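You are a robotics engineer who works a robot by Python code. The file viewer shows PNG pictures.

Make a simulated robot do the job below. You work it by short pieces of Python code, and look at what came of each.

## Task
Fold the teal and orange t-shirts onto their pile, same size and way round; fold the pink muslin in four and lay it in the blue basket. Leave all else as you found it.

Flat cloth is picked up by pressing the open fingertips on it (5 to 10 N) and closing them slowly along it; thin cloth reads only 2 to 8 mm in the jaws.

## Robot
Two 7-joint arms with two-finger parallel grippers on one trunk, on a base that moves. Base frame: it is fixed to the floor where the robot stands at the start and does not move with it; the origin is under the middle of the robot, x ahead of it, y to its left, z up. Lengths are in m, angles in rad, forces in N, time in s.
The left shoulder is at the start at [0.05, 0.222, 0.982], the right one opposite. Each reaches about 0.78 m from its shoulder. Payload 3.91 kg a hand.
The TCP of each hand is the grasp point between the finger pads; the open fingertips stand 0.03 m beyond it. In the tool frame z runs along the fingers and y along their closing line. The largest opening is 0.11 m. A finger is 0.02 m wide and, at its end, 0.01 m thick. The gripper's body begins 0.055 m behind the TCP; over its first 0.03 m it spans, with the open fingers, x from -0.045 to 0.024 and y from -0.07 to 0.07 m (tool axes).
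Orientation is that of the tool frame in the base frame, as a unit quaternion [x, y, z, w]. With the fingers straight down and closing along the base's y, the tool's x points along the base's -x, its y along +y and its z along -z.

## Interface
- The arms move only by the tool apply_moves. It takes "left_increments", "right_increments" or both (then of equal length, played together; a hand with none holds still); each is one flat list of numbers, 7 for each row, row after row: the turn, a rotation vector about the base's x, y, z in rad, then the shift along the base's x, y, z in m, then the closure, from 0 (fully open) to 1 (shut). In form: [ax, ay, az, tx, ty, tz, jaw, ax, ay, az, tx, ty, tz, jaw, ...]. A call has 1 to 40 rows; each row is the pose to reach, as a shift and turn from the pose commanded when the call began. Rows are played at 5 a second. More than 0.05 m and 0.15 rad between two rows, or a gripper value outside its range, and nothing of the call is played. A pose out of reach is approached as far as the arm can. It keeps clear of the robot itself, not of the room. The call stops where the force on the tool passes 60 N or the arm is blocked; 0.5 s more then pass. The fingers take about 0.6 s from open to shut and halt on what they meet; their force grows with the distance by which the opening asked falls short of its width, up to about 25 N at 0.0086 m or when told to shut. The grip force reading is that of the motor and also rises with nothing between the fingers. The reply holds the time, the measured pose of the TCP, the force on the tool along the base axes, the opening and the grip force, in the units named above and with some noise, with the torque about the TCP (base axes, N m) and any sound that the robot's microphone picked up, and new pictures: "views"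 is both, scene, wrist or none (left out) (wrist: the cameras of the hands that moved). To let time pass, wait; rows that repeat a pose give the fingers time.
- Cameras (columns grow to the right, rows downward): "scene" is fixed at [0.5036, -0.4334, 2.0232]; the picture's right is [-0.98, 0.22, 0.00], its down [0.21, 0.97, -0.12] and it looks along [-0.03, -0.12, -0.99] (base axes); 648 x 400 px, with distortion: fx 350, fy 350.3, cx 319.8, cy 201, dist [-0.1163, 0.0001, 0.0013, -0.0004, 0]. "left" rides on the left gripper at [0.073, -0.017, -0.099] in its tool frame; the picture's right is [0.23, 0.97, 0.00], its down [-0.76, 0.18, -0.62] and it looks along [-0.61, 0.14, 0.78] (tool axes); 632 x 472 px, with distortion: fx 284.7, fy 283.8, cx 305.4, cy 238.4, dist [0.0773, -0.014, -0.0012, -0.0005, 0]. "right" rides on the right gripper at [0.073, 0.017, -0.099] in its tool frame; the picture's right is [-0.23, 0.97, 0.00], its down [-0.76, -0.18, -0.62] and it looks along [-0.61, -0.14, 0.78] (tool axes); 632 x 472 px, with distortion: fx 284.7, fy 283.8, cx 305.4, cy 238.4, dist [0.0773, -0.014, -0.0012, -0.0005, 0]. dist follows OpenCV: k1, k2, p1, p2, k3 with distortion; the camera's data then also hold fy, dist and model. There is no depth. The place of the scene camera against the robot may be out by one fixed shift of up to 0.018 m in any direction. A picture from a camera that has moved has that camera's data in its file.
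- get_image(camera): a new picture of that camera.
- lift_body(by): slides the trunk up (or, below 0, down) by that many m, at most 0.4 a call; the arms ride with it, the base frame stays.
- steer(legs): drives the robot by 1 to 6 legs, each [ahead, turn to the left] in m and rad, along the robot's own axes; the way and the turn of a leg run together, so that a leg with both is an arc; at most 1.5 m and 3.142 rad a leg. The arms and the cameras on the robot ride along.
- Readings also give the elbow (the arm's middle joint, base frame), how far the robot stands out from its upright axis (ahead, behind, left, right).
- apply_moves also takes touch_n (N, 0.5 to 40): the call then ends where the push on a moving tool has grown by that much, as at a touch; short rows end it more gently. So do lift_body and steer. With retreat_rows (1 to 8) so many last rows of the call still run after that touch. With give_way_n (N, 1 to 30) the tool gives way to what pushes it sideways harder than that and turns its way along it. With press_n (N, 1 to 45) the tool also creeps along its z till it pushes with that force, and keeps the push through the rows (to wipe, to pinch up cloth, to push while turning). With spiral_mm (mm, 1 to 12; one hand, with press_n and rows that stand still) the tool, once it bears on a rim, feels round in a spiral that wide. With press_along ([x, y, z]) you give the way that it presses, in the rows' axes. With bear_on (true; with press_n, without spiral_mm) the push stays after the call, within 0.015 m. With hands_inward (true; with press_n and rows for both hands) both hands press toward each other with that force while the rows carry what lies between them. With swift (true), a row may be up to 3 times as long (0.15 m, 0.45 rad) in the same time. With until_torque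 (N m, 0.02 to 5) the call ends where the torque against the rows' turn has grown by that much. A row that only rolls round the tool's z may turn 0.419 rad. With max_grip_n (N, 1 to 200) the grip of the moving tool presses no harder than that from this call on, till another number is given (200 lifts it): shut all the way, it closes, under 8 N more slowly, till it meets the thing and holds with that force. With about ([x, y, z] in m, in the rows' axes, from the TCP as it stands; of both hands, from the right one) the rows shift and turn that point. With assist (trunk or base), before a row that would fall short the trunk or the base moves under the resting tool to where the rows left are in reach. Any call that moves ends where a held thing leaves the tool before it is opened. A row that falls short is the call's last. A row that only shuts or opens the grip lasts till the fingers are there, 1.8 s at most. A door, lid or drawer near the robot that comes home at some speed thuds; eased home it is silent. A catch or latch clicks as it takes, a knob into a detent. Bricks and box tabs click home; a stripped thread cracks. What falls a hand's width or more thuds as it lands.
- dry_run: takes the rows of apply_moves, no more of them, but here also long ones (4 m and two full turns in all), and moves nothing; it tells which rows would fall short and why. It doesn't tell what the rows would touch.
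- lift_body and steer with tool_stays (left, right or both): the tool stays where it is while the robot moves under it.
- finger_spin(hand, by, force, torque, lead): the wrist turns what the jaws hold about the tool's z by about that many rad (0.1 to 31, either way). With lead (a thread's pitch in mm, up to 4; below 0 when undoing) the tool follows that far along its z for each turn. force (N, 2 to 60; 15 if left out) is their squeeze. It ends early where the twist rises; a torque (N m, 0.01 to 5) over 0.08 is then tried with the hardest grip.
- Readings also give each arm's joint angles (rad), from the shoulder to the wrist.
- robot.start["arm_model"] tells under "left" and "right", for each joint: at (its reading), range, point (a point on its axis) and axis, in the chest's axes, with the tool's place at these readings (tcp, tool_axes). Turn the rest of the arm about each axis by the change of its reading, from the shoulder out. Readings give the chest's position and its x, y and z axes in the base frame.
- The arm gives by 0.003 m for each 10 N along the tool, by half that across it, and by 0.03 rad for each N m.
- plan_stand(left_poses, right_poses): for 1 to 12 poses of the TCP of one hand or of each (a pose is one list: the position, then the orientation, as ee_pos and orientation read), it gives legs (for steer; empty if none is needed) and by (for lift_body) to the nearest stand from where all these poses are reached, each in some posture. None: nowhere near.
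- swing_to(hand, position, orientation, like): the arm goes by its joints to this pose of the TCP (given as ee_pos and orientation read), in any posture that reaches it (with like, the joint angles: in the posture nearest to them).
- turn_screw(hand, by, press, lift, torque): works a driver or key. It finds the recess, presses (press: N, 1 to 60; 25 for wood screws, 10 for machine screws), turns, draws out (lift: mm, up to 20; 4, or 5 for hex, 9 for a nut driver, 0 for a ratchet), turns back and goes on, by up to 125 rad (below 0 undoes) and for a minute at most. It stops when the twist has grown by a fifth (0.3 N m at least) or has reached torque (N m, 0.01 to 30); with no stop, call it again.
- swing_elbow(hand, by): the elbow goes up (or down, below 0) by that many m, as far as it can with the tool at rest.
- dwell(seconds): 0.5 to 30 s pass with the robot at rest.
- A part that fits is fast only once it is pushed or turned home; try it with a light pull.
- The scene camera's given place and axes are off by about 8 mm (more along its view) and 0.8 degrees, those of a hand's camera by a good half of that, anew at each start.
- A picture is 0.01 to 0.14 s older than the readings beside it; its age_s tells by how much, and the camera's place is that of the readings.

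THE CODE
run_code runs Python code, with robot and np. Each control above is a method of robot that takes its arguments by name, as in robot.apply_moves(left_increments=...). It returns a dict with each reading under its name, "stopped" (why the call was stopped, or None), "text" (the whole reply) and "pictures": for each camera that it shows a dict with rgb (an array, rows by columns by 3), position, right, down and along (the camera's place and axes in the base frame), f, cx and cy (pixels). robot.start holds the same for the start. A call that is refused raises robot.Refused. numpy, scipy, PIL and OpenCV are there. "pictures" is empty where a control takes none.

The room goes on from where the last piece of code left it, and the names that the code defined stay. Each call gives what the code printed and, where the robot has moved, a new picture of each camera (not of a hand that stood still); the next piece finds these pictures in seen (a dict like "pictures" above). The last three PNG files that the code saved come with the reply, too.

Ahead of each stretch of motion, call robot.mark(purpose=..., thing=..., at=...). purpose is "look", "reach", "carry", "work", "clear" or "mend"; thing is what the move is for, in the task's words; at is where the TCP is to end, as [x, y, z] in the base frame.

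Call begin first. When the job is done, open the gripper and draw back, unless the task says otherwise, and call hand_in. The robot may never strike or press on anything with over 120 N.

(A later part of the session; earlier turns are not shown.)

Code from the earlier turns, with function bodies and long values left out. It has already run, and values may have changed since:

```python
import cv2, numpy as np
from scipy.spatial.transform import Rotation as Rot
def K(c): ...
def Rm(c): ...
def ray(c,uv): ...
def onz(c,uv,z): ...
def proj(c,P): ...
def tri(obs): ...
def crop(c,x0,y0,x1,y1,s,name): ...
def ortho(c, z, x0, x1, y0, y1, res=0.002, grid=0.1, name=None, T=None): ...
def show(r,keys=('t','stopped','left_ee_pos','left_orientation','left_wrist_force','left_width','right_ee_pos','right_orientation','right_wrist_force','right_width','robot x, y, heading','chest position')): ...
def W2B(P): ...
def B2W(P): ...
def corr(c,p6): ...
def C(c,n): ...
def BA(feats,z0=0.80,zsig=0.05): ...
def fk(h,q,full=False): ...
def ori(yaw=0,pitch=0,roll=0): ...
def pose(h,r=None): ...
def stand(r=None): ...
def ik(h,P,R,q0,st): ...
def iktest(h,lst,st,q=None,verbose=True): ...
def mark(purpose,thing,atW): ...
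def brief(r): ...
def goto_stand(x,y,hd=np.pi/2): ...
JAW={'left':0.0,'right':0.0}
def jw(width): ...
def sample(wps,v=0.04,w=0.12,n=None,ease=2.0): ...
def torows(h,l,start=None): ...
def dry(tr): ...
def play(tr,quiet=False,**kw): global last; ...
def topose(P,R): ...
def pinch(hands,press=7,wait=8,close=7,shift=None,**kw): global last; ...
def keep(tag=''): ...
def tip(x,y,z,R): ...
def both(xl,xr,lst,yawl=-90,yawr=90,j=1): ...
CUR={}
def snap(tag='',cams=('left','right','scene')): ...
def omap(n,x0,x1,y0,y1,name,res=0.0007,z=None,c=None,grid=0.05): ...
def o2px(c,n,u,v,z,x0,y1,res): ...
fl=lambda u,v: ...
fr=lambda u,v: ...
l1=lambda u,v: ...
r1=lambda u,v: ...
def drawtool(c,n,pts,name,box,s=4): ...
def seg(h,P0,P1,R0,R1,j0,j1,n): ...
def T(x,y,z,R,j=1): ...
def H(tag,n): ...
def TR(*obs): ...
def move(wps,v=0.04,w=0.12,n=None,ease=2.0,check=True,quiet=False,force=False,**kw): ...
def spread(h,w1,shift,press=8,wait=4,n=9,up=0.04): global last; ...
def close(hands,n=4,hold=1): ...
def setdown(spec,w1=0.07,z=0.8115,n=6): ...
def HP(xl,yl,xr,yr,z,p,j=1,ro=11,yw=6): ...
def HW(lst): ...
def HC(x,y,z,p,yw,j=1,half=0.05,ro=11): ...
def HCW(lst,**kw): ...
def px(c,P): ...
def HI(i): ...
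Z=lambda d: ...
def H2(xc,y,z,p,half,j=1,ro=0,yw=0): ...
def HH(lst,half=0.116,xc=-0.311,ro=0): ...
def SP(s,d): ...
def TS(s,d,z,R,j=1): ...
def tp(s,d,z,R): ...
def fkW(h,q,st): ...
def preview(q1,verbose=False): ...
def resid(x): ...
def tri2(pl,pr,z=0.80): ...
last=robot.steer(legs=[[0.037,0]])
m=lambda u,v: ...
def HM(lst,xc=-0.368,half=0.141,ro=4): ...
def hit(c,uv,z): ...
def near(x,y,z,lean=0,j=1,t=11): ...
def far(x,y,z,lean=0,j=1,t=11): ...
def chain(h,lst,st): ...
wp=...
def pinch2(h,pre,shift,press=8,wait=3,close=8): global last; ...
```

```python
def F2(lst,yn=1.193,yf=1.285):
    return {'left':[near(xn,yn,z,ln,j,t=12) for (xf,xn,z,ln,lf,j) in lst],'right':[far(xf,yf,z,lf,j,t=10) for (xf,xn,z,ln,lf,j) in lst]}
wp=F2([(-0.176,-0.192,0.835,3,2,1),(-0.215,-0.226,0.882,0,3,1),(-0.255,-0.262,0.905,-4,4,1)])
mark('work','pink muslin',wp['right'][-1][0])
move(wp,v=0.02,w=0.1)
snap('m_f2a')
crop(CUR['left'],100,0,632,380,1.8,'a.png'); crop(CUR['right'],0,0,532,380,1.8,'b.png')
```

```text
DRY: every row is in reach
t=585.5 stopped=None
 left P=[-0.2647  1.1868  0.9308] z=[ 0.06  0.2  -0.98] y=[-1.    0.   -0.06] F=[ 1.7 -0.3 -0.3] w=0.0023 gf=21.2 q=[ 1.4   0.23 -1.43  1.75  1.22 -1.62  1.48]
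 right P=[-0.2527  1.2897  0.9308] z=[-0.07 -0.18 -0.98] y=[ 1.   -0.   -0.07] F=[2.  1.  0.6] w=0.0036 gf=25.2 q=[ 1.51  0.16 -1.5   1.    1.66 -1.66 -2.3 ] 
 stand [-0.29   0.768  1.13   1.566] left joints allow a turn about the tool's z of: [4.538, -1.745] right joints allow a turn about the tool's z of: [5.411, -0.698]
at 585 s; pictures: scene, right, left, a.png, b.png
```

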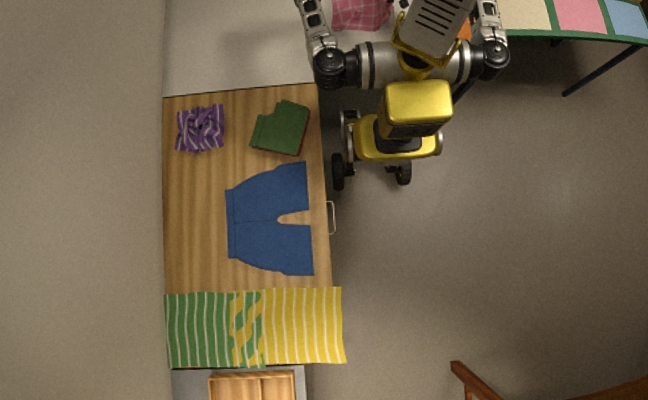

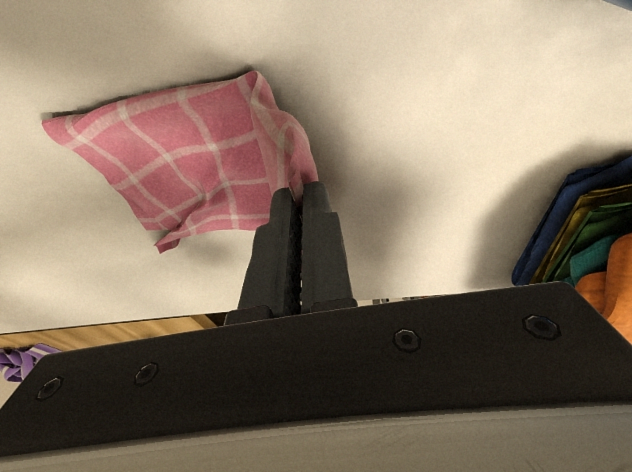

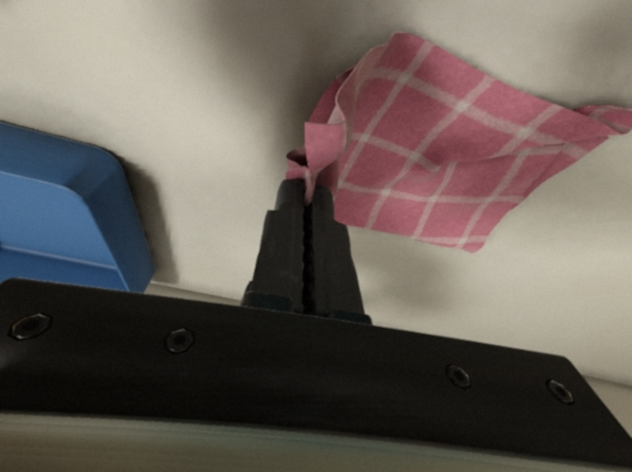

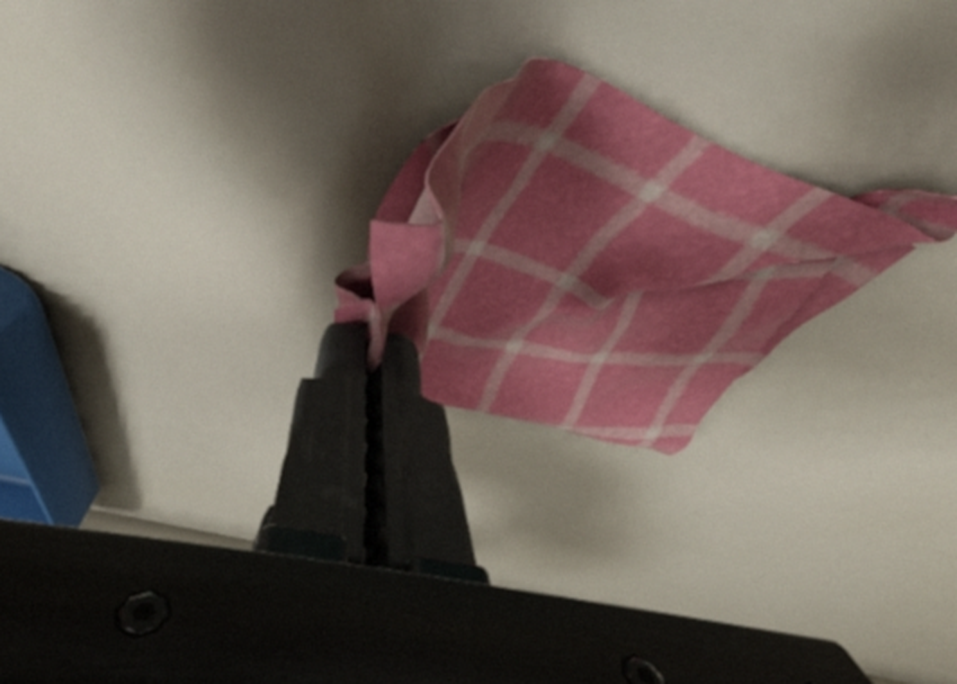

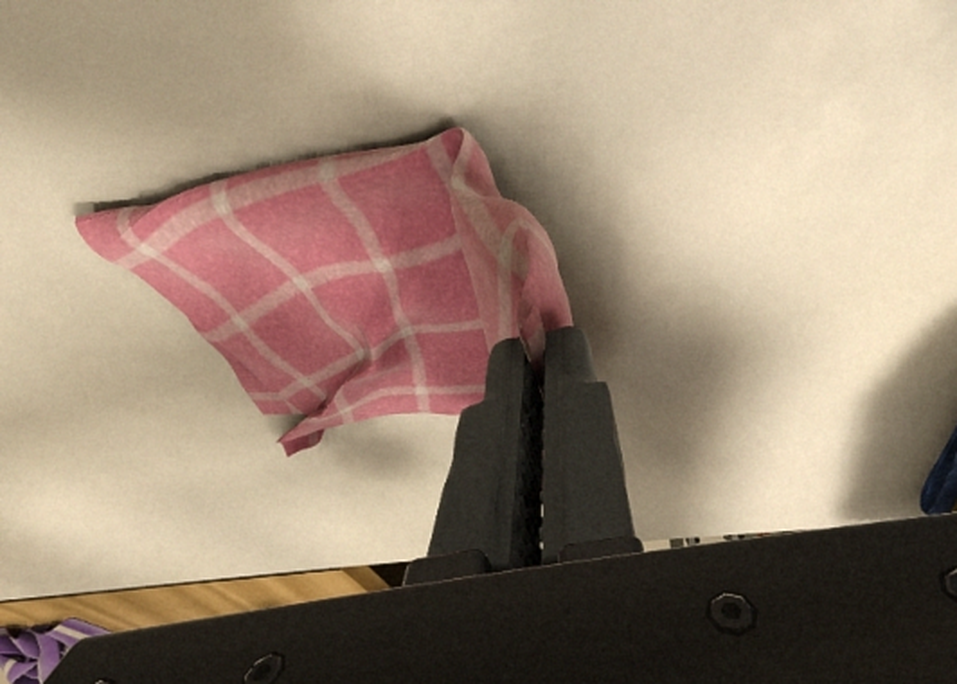

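```python
omap('left',-0.55,-0.2,1.1,1.38,'a.png',0.0004,z=0.786); omap('right',-0.55,-0.2,1.1,1.38,'b.png',0.0004,z=0.786)
wp=F2([(-0.295,-0.297,0.912,-7,4,1)])
st=np.array([-0.29,0.768,1.128,np.radians(114)])
print(chain('left',[wp['left'][0][:2],near(-0.45,1.19,0.80,-20,t=12)[:2],near(-0.48,1.19,0.80,-18,t=12)[:2]],st))
print(chain('right',[wp['right'][0][:2],far(-0.445,1.287,0.80,0,t=8)[:2],far(-0.475,1.287,0.80,0,t=8)[:2],far(-0.445,1.287,0.80,-12,t=8)[:2]],st))
st=np.array([-0.29,0.768,1.128,np.radians(118)])
print(chain('left',[wp['left'][0][:2],near(-0.45,1.19,0.80,-20,t=12)[:2],near(-0.48,1.19,0.80,-18,t=12)[:2]],st))
print(chain('right',[wp['right'][0][:2],far(-0.445,1.287,0.80,0,t=8)[:2],far(-0.475,1.287,0.80,0,t=8)[:2],far(-0.445,1.287,0.80,-12,t=8)[:2]],st))
```

```text
q2 -0.14 q4 1.45 q7 1.15 e0.000 | q2 0.39 q4 1.59 q7 0.76 e0.000 | q2 0.44 q4 1.58 q7 0.71 e0.000
q2 0.77 q4 1.51 q7 -1.98 e0.000 | q2 0.18 q4 0.89 q7 -2.01 e0.000 | q2 0.04 q4 0.69 q7 -2.07 e0.000 | q2 -0.06 q4 0.53 q7 -2.10 e0.000
q2 -0.22 q4 1.38 q7 1.10 e0.000 | q2 0.29 q4 1.51 q7 0.70 e0.000 | q2 0.34 q4 1.50 q7 0.65 e0.000
q2 0.89 q4 1.59 q7 -1.95 e0.000 | q2 0.31 q4 1.03 q7 -1.94 e0.000 | q2 0.19 q4 0.86 q7 -1.99 e0.000 | q2 0.11 q4 0.75 q7 -1.99 e0.000
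at 585 s; pictures: a.png, b.png
```

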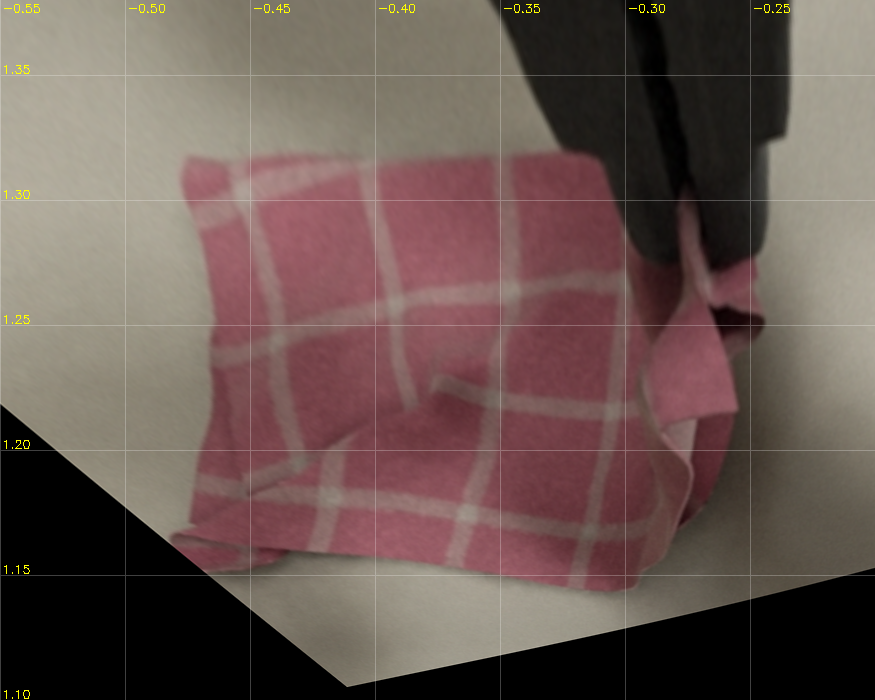

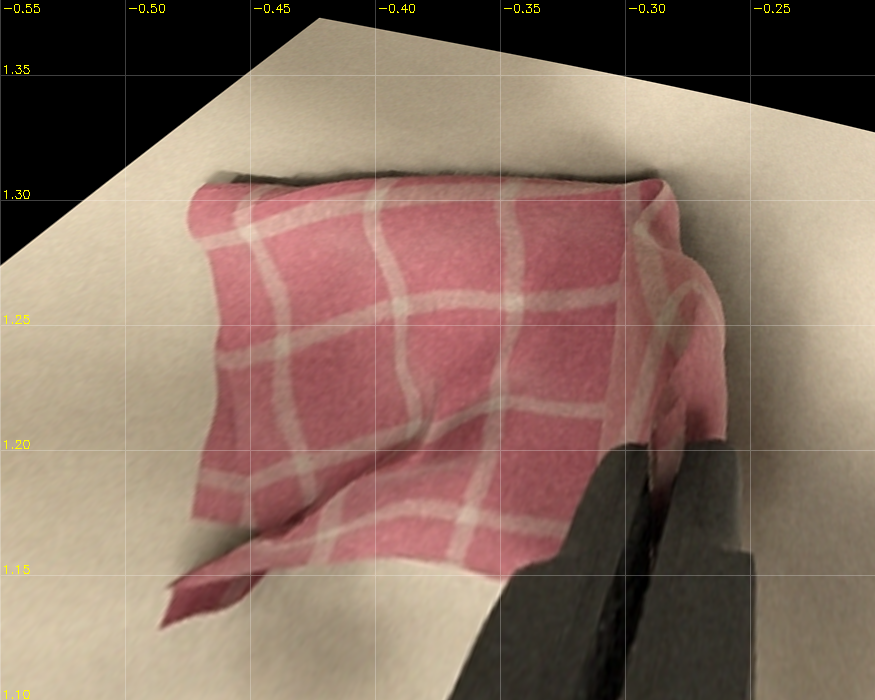

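```python
mark('work','pink muslin',far(-0.445,1.287,0.80)[0])
move(wp,v=0.02,w=0.1,quiet=True)
last=robot.steer(legs=[[0,float(np.radians(116)-stand()[3])]],tool_stays='both'); brief(last)
snap('m_f2b')
omap('left',-0.55,-0.2,1.1,1.38,'a.png',0.0004,z=0.786); omap('right',-0.55,-0.2,1.1,1.38,'b.png',0.0004,z=0.786)
```

```text
DRY: every row is in reach
t=591.6 stopped=None
 left P=[-0.3002  1.1866  0.941 ] z=[ 0.12  0.21 -0.97] y=[-0.99 -0.   -0.12] F=[-1.   0.6 -0.3] w=0.0023 gf=21.3 q=[ 1.42 -0.18 -1.42  1.41  1.26 -1.52  1.12]
 right P=[-0.2928  1.2897  0.9411] z=[-0.07 -0.17 -0.98] y=[ 1.    0.   -0.07] F=[-0.5  0.8  2.4] w=0.0036 gf=24.8 q=[ 1.49  0.83 -1.46  1.56  1.7  -1.62 -1.96] 
 stand [-0.29   0.768  1.128  2.028]
at 592 s; pictures: scene, right, left, a.png, b.png
```

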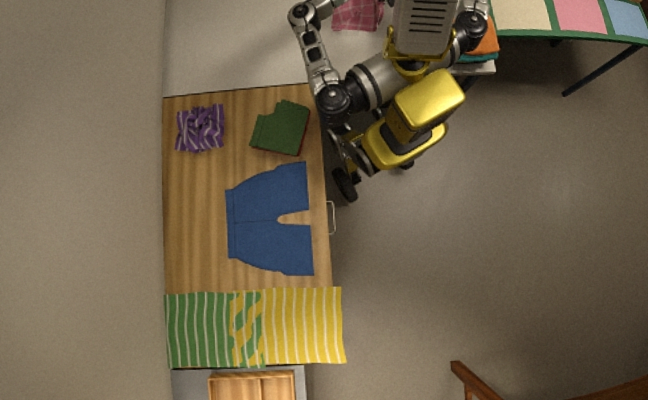

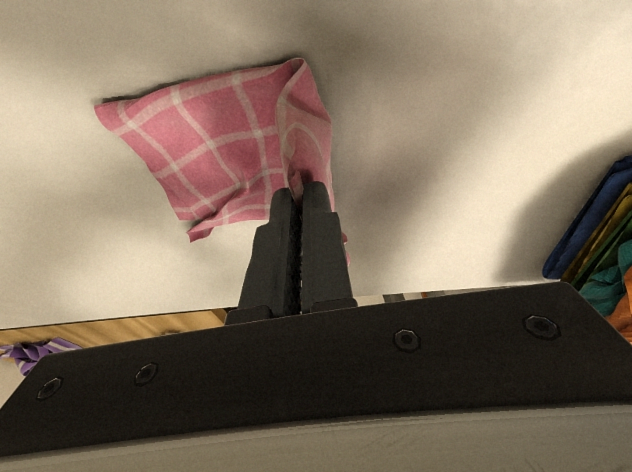

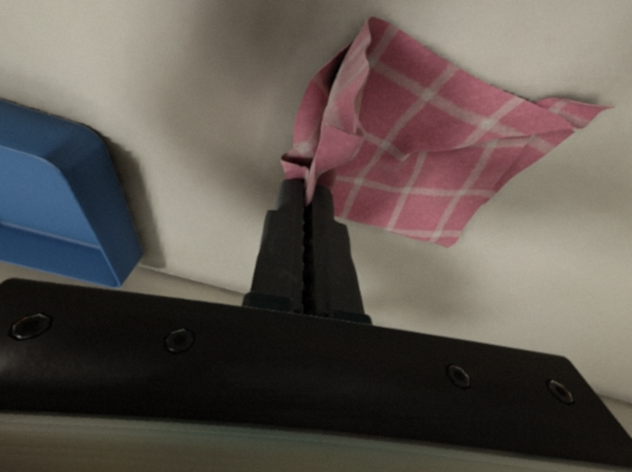

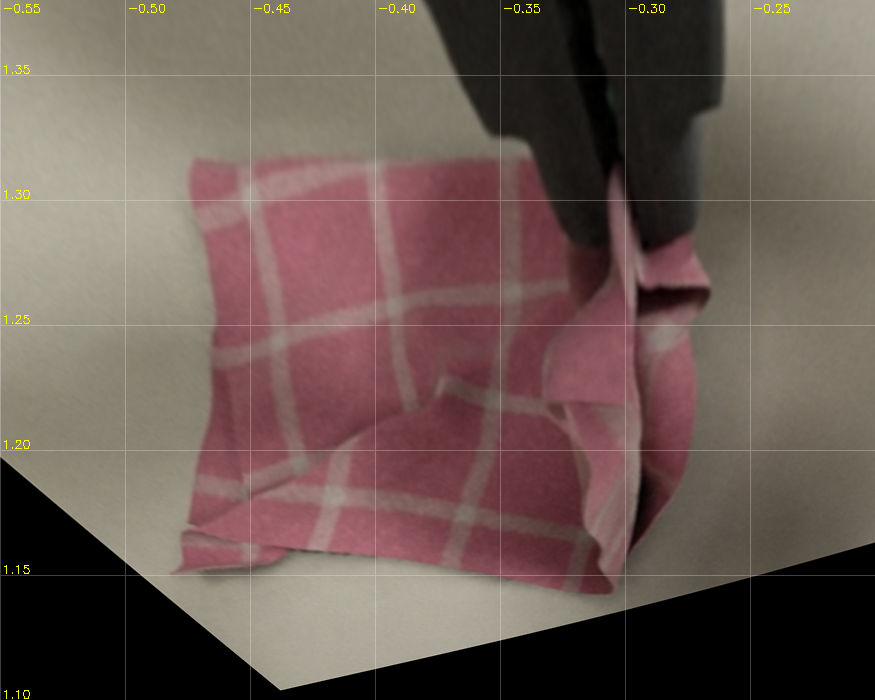

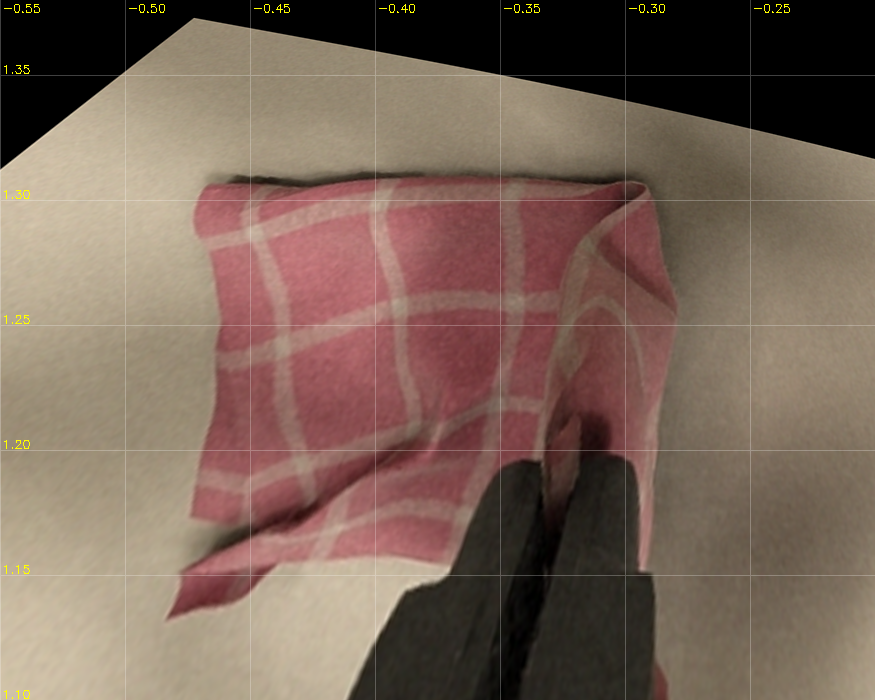

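```python
wp=F2([(-0.345,-0.345,0.906,-10,2,1),(-0.395,-0.395,0.877,-14,-2,1),(-0.428,-0.429,0.838,-18,-6,1),(-0.443,-0.445,0.801,-20,-8,1)],yn=1.197,yf=1.289)
move(wp,v=0.02,w=0.1)
snap('m_f2c')
omap('left',-0.55,-0.25,1.1,1.36,'a.png',0.00035,z=0.788); omap('right',-0.55,-0.25,1.1,1.36,'b.png',0.00035,z=0.788); omap('scene',-0.55,-0.25,1.1,1.36,'c.png',0.0005,z=0.788)
```

```text
DRY: every row is in reach
t=594.6 stopped=None
 left P=[-0.4554  1.1907  0.8286] z=[ 0.33  0.21 -0.92] y=[-0.94  0.   -0.34] F=[ 0.7 -0.5 -0.1] w=0.0021 gf=20.7 q=[ 1.13  0.31 -1.39  1.51  1.27 -1.2   0.72]
 right P=[-0.4472  1.2939  0.8301] z=[ 0.13 -0.17 -0.98] y=[0.99 0.   0.13] F=[ 1.2 -0.   2.2] w=0.0036 gf=25.0 q=[ 1.36  0.11 -1.57  0.74  1.54 -1.6  -2.04] 
 stand [-0.29   0.768  1.128  2.028] left joints allow a turn about the tool's z of: [3.665, -2.793] right joints allow a turn about the tool's z of: [5.061, -0.873]
at 595 s; pictures: scene, right, left, a.png, b.png, c.png
```

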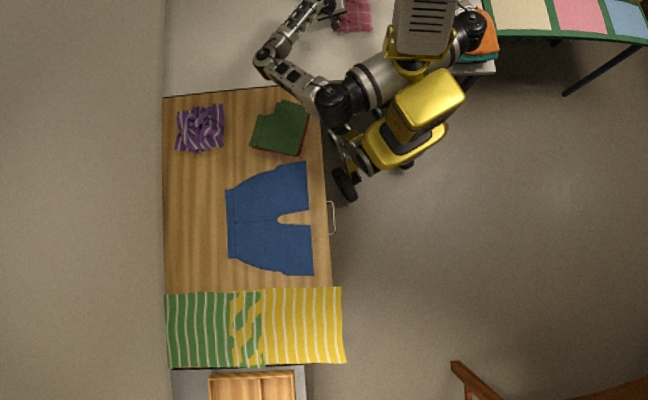

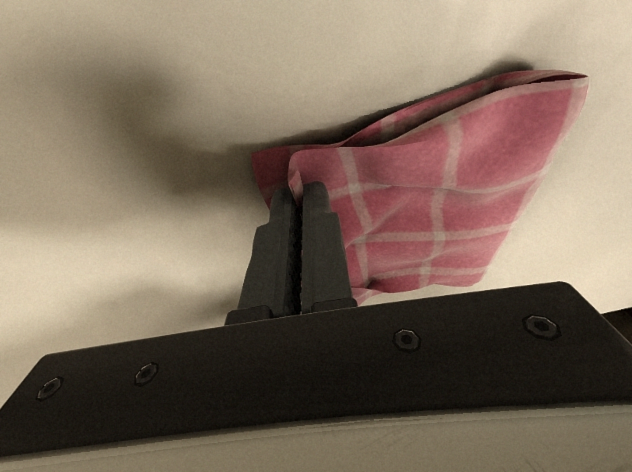

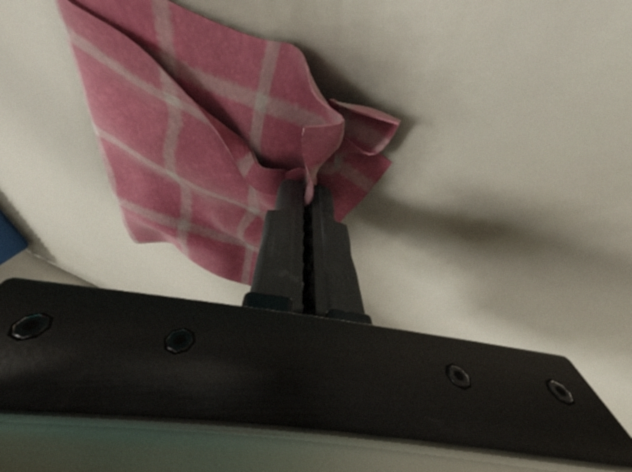

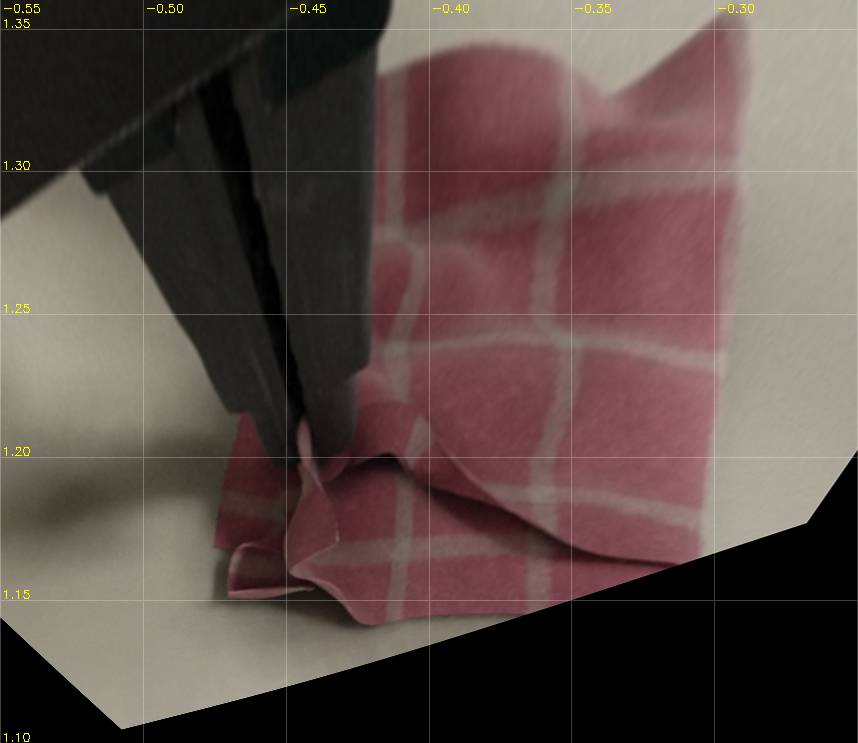

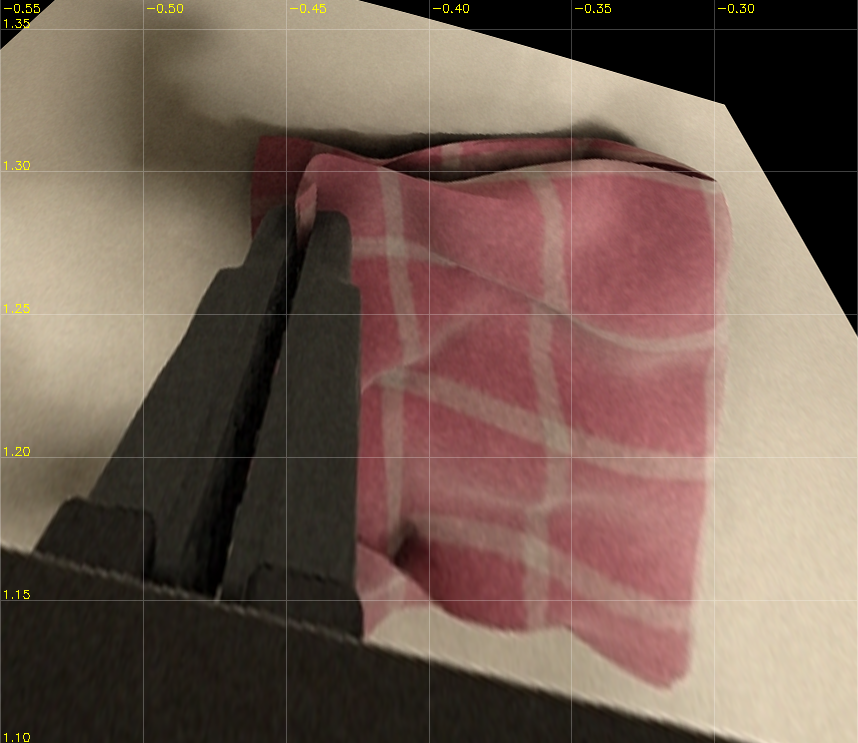

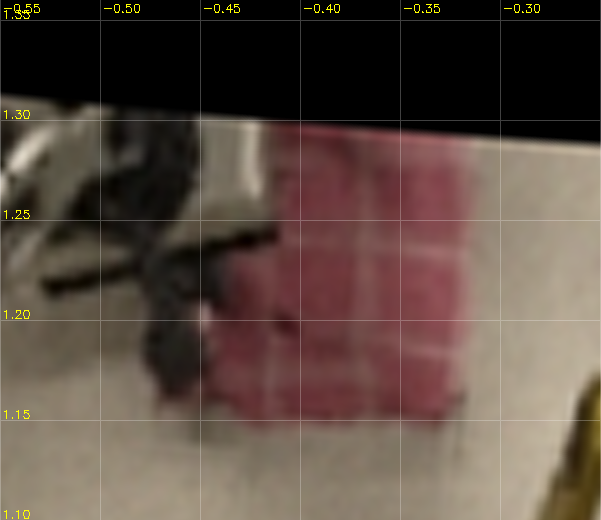

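```python
w1=F2([(-0.446,-0.448,0.799,-20,-7,1),(-0.456,-0.460,0.799,-19,-4,jw(0.018)),(-0.474,-0.480,0.80,-18,0,jw(0.028))],yn=1.197,yf=1.289)
tr=sample(w1,v=0.008,ease=0.5)
b={'left':near(-0.485,1.19,0.84,-14,jw(0.032),t=12),'right':far(-0.470,1.289,0.84,3,jw(0.032),t=9)}
c={'left':near(-0.50,1.17,0.92,-10,jw(0.05),t=14),'right':far(-0.38,1.275,0.92,4,jw(0.05),t=4)}
for h in tr:
    a=tr[h][-1]
    tr[h]=tr[h]+seg(h,a[0],b[h][0],a[1],b[h][1],a[2],b[h][2],3)+seg(h,b[h][0],c[h][0],b[h][1],c[h][1],b[h][2],c[h][2],5)
r=dry(tr)
if 'every row' in r['text']:
    mark('clear','pink muslin',c['right'][0]); play(tr)
    snap('m_f2r')
    omap('left',-0.55,-0.25,1.1,1.36,'a.png',0.00035,z=0.79); omap('right',-0.55,-0.25,1.1,1.36,'b.png',0.00035,z=0.79); omap('scene',-0.55,-0.25,1.1,1.36,'c.png',0.0005,z=0.79)
```

```text
DRY: every row is in reach
t=597.7 stopped=None
 left P=[-0.5055  1.1627  0.9486] z=[ 0.17  0.23 -0.96] y=[-0.98 -0.   -0.18] F=[ 0.6  0.4 -0.5] w=0.0504 gf=0.0 q=[ 1.36  0.44 -1.31  1.76  1.36 -1.48  0.84]
 right P=[-0.3783  1.2776  0.9504] z=[-0.07 -0.07 -0.99] y=[ 1.   -0.   -0.07] F=[-0.4  1.6  1. ] w=0.0496 gf=0.0 q=[ 1.54  0.6  -1.48  1.5   1.62 -1.59 -1.79] 
 stand [-0.29   0.768  1.127  2.028] left joints allow a turn about the tool's z of: [3.84, -2.443] right joints allow a turn about the tool's z of: [4.712, -1.222]
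at 598 s; pictures: scene, right, left, a.png, b.png, c.png
```

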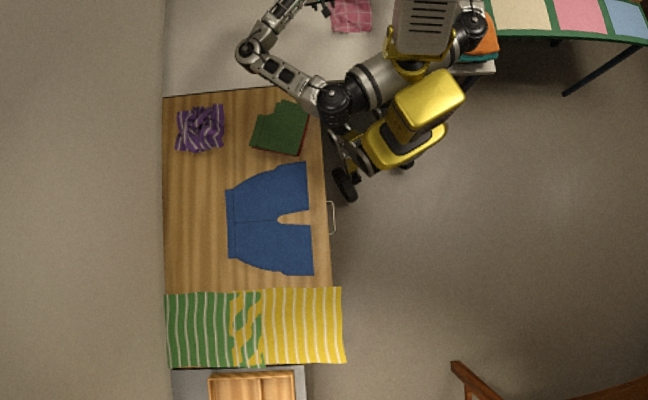

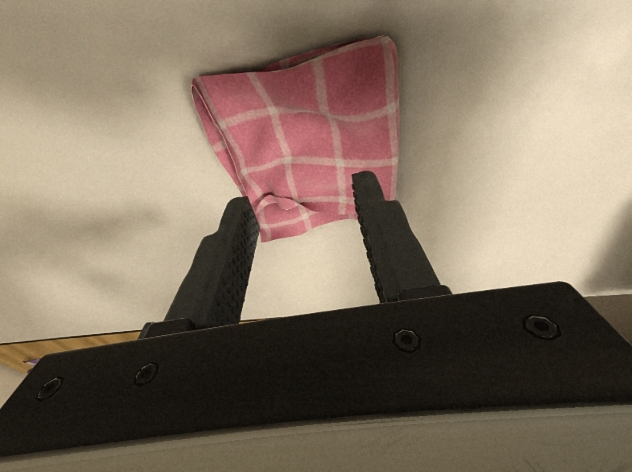

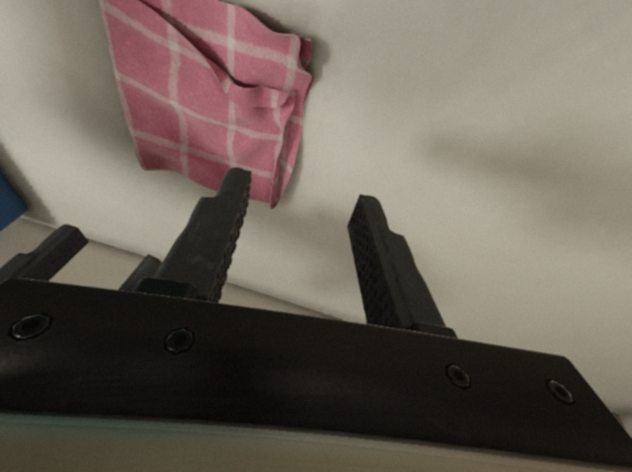

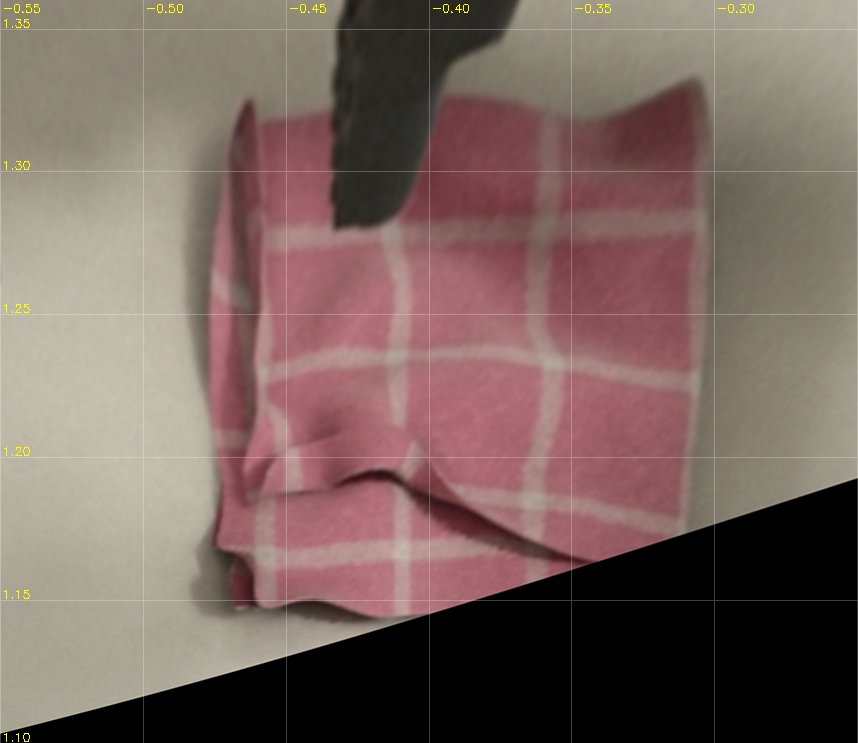

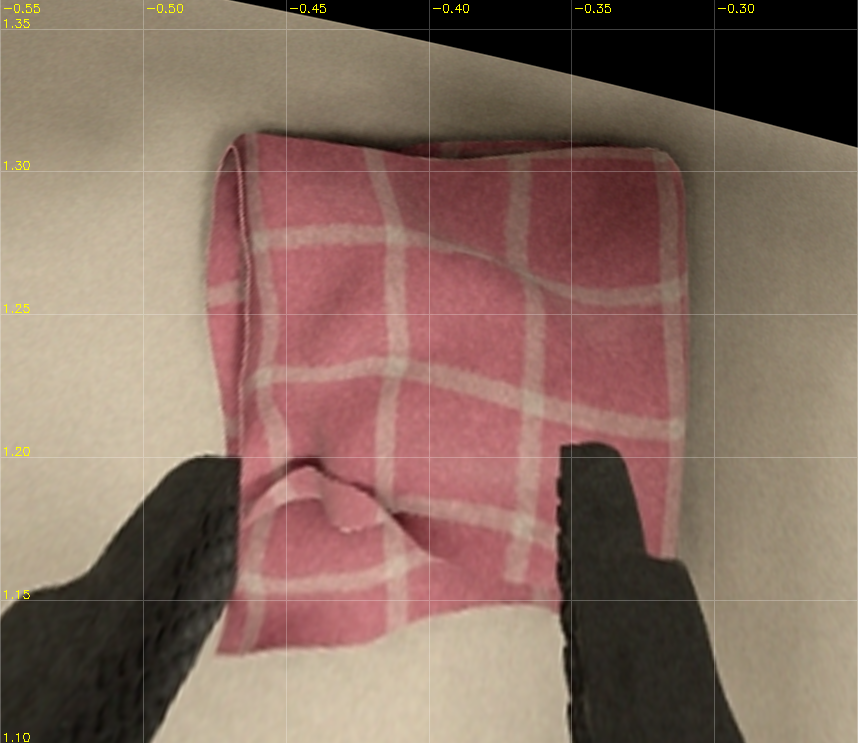

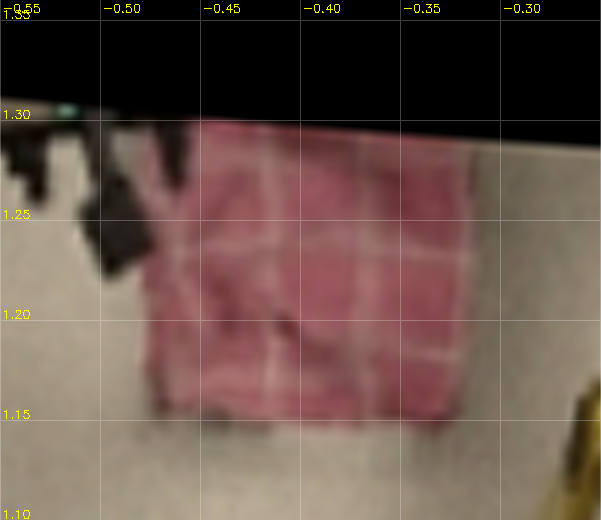

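```python
crop(CUR['left'],170,10,330,150,6,'a.png'); crop(CUR['right'],220,150,360,260,7,'b.png')
TR((CUR['left'],(231,131)),(CUR['right'],(289,160)))
TR((CUR['left'],(179,105)),(CUR['right'],(339,163)))
TR((CUR['left'],(119,76)),(CUR['right'],(398,161)))
TR((CUR['left'],(134,133)),(CUR['right'],(397,106)))
crop(H('m_f2b','left'),0,80,200,300,4.5,'c.png')
```

```text
[-0.4123  1.2345  0.7966] [[-0.7, -0.6], [-0.8, -0.2]]
[-0.3666  1.2244  0.801 ] [[-0.7, -0.5], [-0.6, -0.2]]
[-0.3161  1.217   0.8026] [[-2.6, -1.4], [-2.0, -0.8]]
[-0.3182  1.2669  0.8077] [[-2.9, -1.4], [-3.1, -1.1]]
at 598 s; pictures: a.png, b.png, c.png
```

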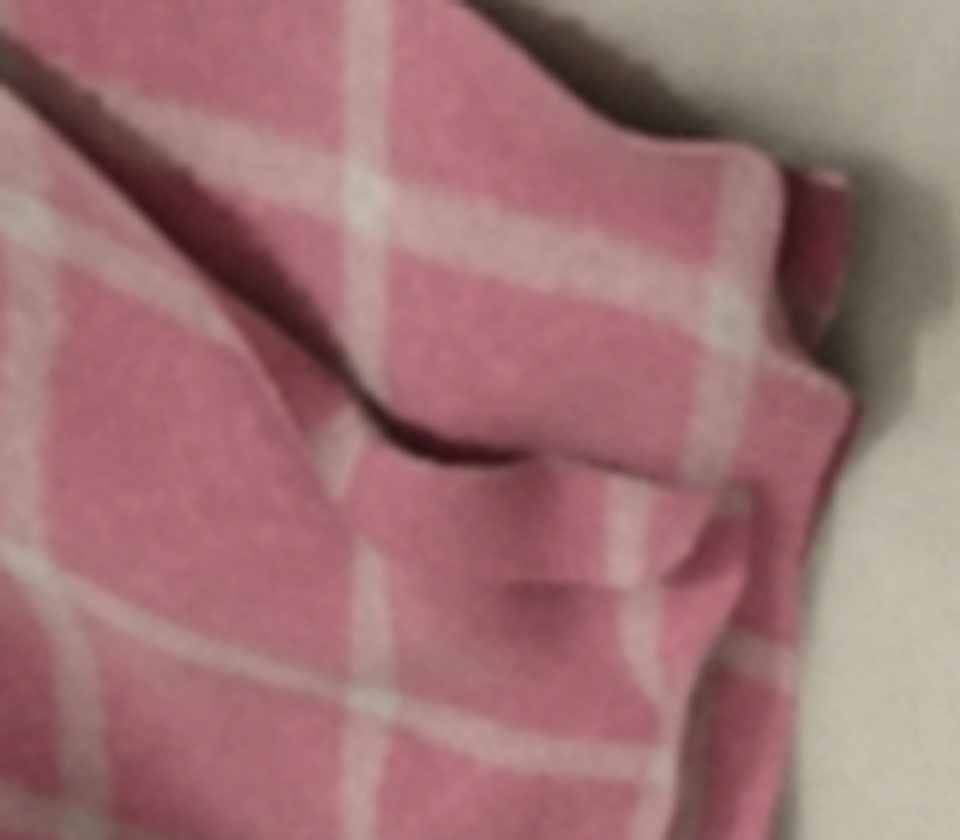

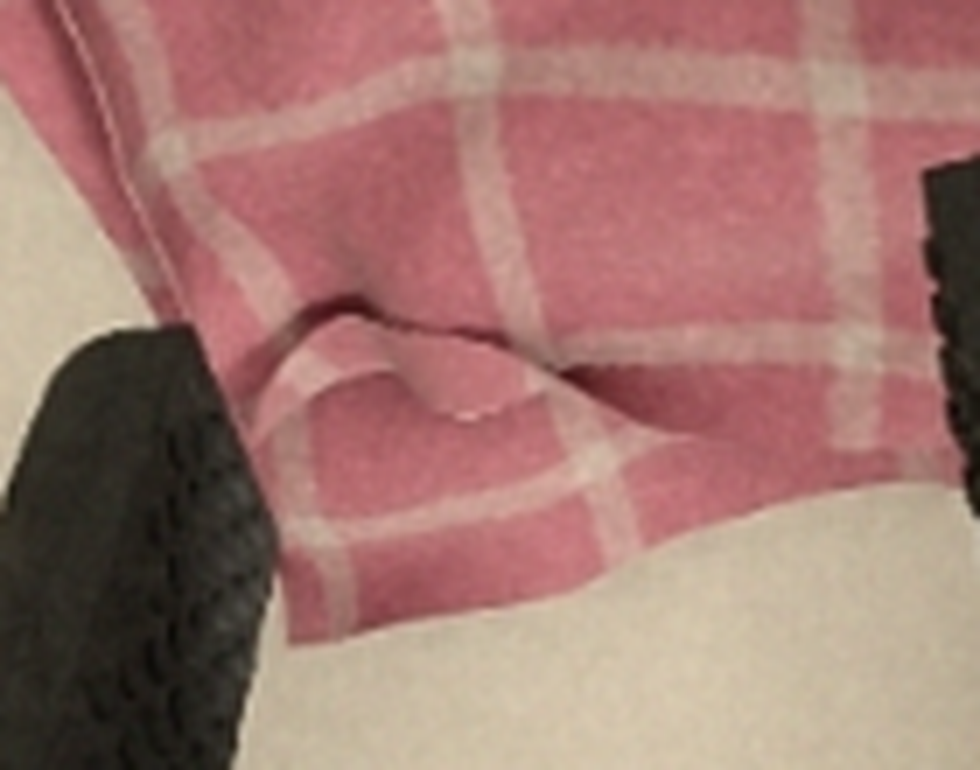

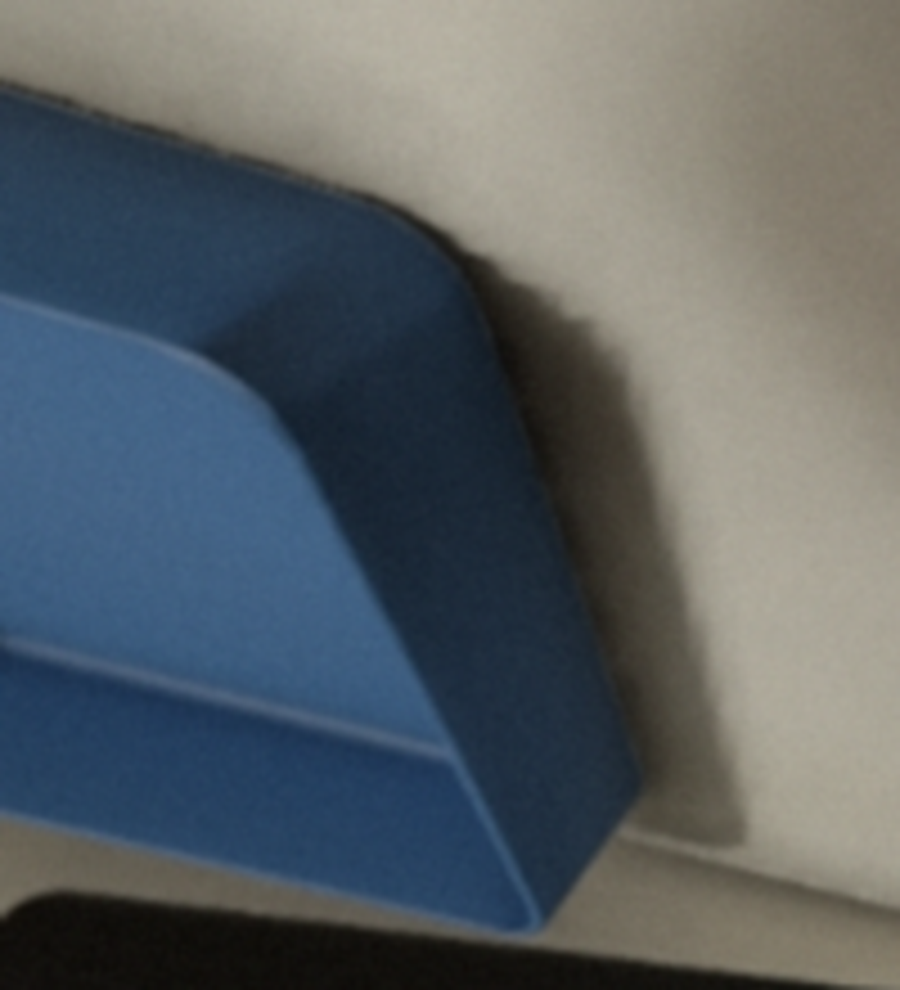

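```python
Rs=Rot.from_euler('y',3,degrees=True)*ori(178,0,0)
mark('reach','pink muslin',tip(-0.3235,1.229,0.785,Rs))
move({'left':[T(-0.56,1.13,0.94,ori(-15,12,-4),jw(0.07)),T(-0.60,1.10,0.95,ori(-25,10,0),jw(0.08)),T(-0.605,1.095,0.95,ori(-28,10,0),jw(0.08))],
      'right':[T(-0.335,1.24,0.87,Rs,jw(0.047)),T(-0.3235,1.229,0.82,Rs,jw(0.046)),T(-0.3235,1.229,0.785,Rs,jw(0.046))]},v=0.028,quiet=True)
snap('m_p3',('right',))
pinch(['right'],press=7,wait=3,close=7,shift={'right':np.array([-0.016,0.0005,0])})
snap('m_p3c',('right',))
crop(H('m_p3','right'),0,0,632,472,1.4,'a.png'); crop(CUR['right'],0,0,632,472,1.4,'b.png')
```

```text
DRY: every row is in reach
t=602.2 stopped=None
 left P=[-0.6042  1.0893  0.9797] z=[ 0.    0.17 -0.98] y=[-0.88  0.46  0.08] F=[ 1.4  0.3 -0.1] w=0.0796 gf=0.2 q=[ 1.48  0.76 -1.32  1.97  1.46 -1.64  0.25]
 right P=[-0.3377  1.2292  0.812 ] z=[-0.04  0.   -1.  ] y=[ 1.   -0.03 -0.04] F=[3.3 0.3 7.1] w=0.0071 gf=2.7 q=[ 1.31  0.72 -1.64  1.76  1.33 -1.33 -1.59] 
 stand [-0.289  0.768  1.127  2.028] right joints allow a turn about the tool's z of: [4.712, -1.396]
at 602 s; pictures: scene, right, left, a.png, b.png
```

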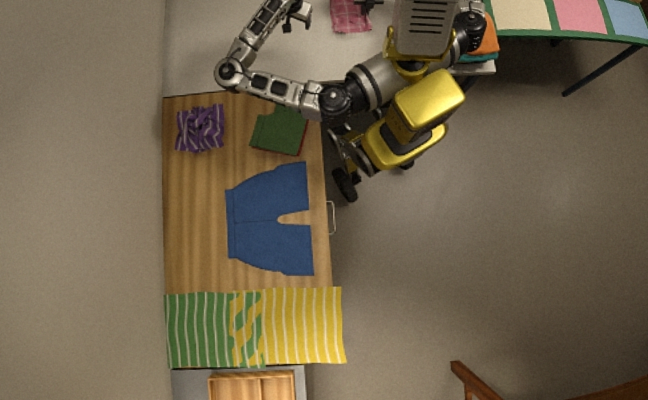

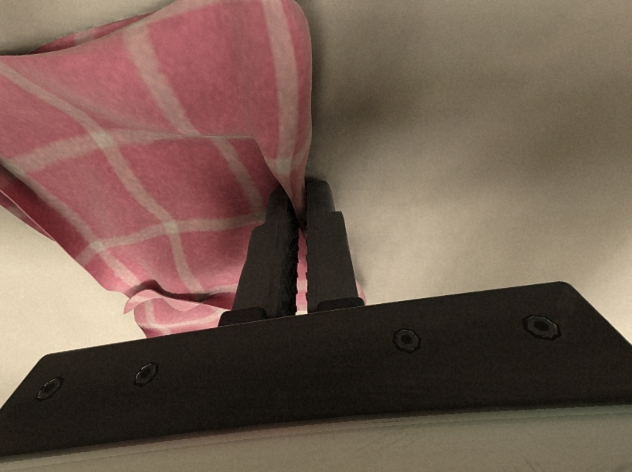

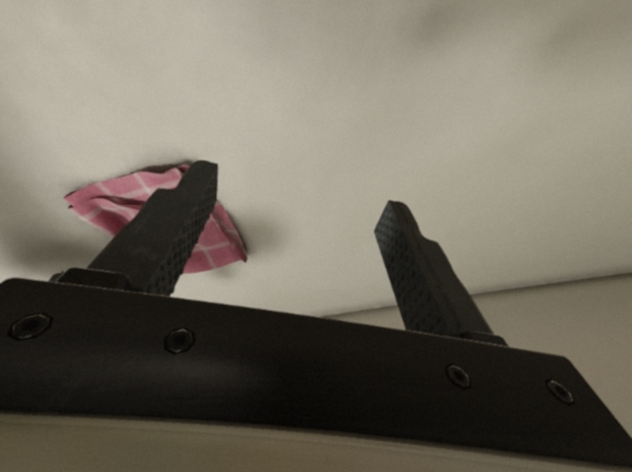

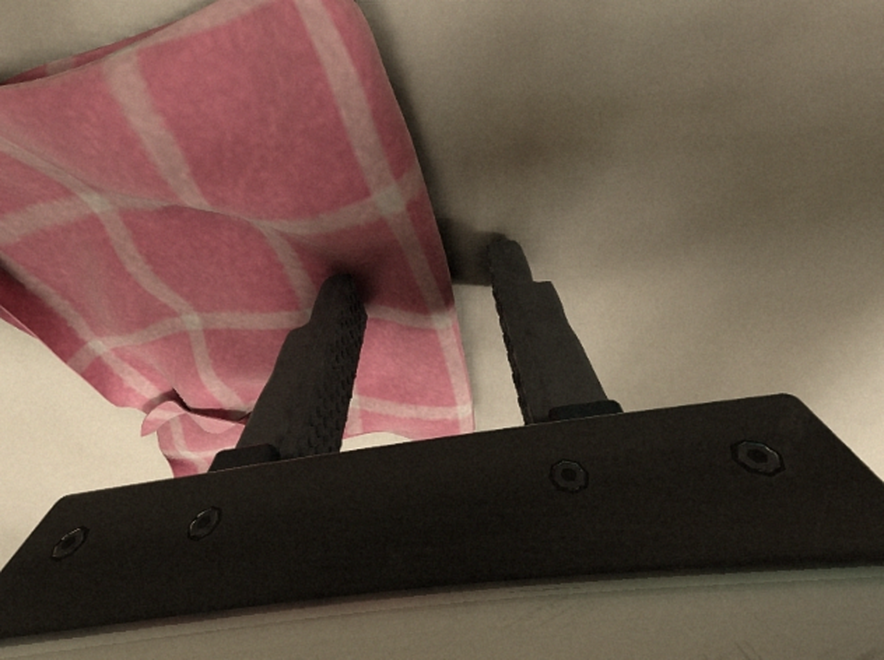

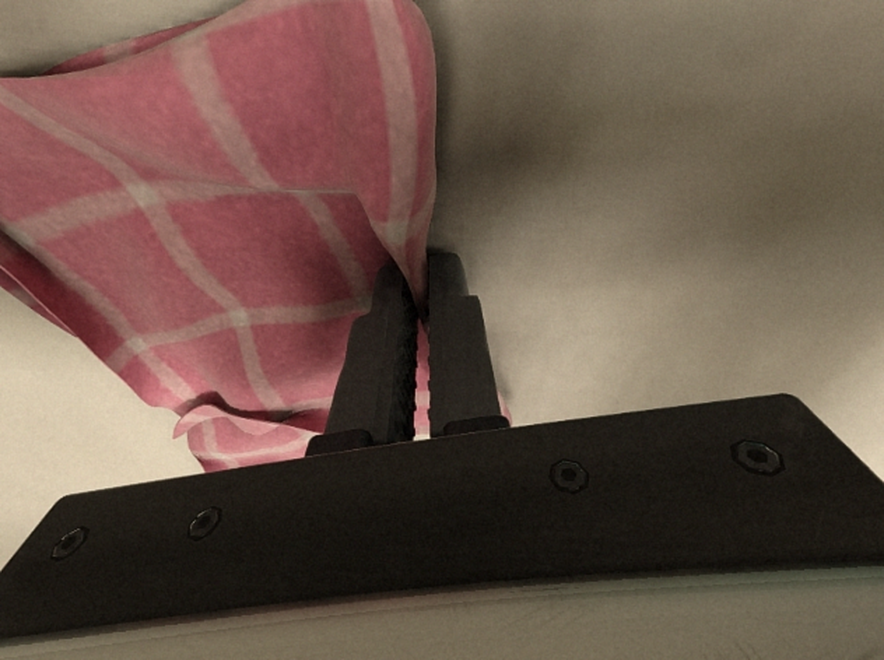

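```python
last=robot.dwell(seconds=0.5); brief(last)
snap('m_p3d',('right',)); crop(CUR['right'],150,80,450,330,3,'a.png')
```

```text
t=602.7 stopped=None
 left P=[-0.6042  1.0894  0.9797] z=[ 0.    0.17 -0.98] y=[-0.88  0.46  0.08] F=[ 1.4  0.3 -0.1] w=0.0796 gf=0.1 q=[ 1.48  0.76 -1.32  1.97  1.46 -1.64  0.25]
 right P=[-0.3377  1.2292  0.812 ] z=[-0.04  0.   -1.  ] y=[ 1.   -0.03 -0.04] F=[3.5 0.5 7.2] w=0.0071 gf=2.8 q=[ 1.31  0.72 -1.64  1.76  1.33 -1.33 -1.59] 
 stand [-0.289  0.768  1.127  2.028]
at 603 s; pictures: scene, a.png
```

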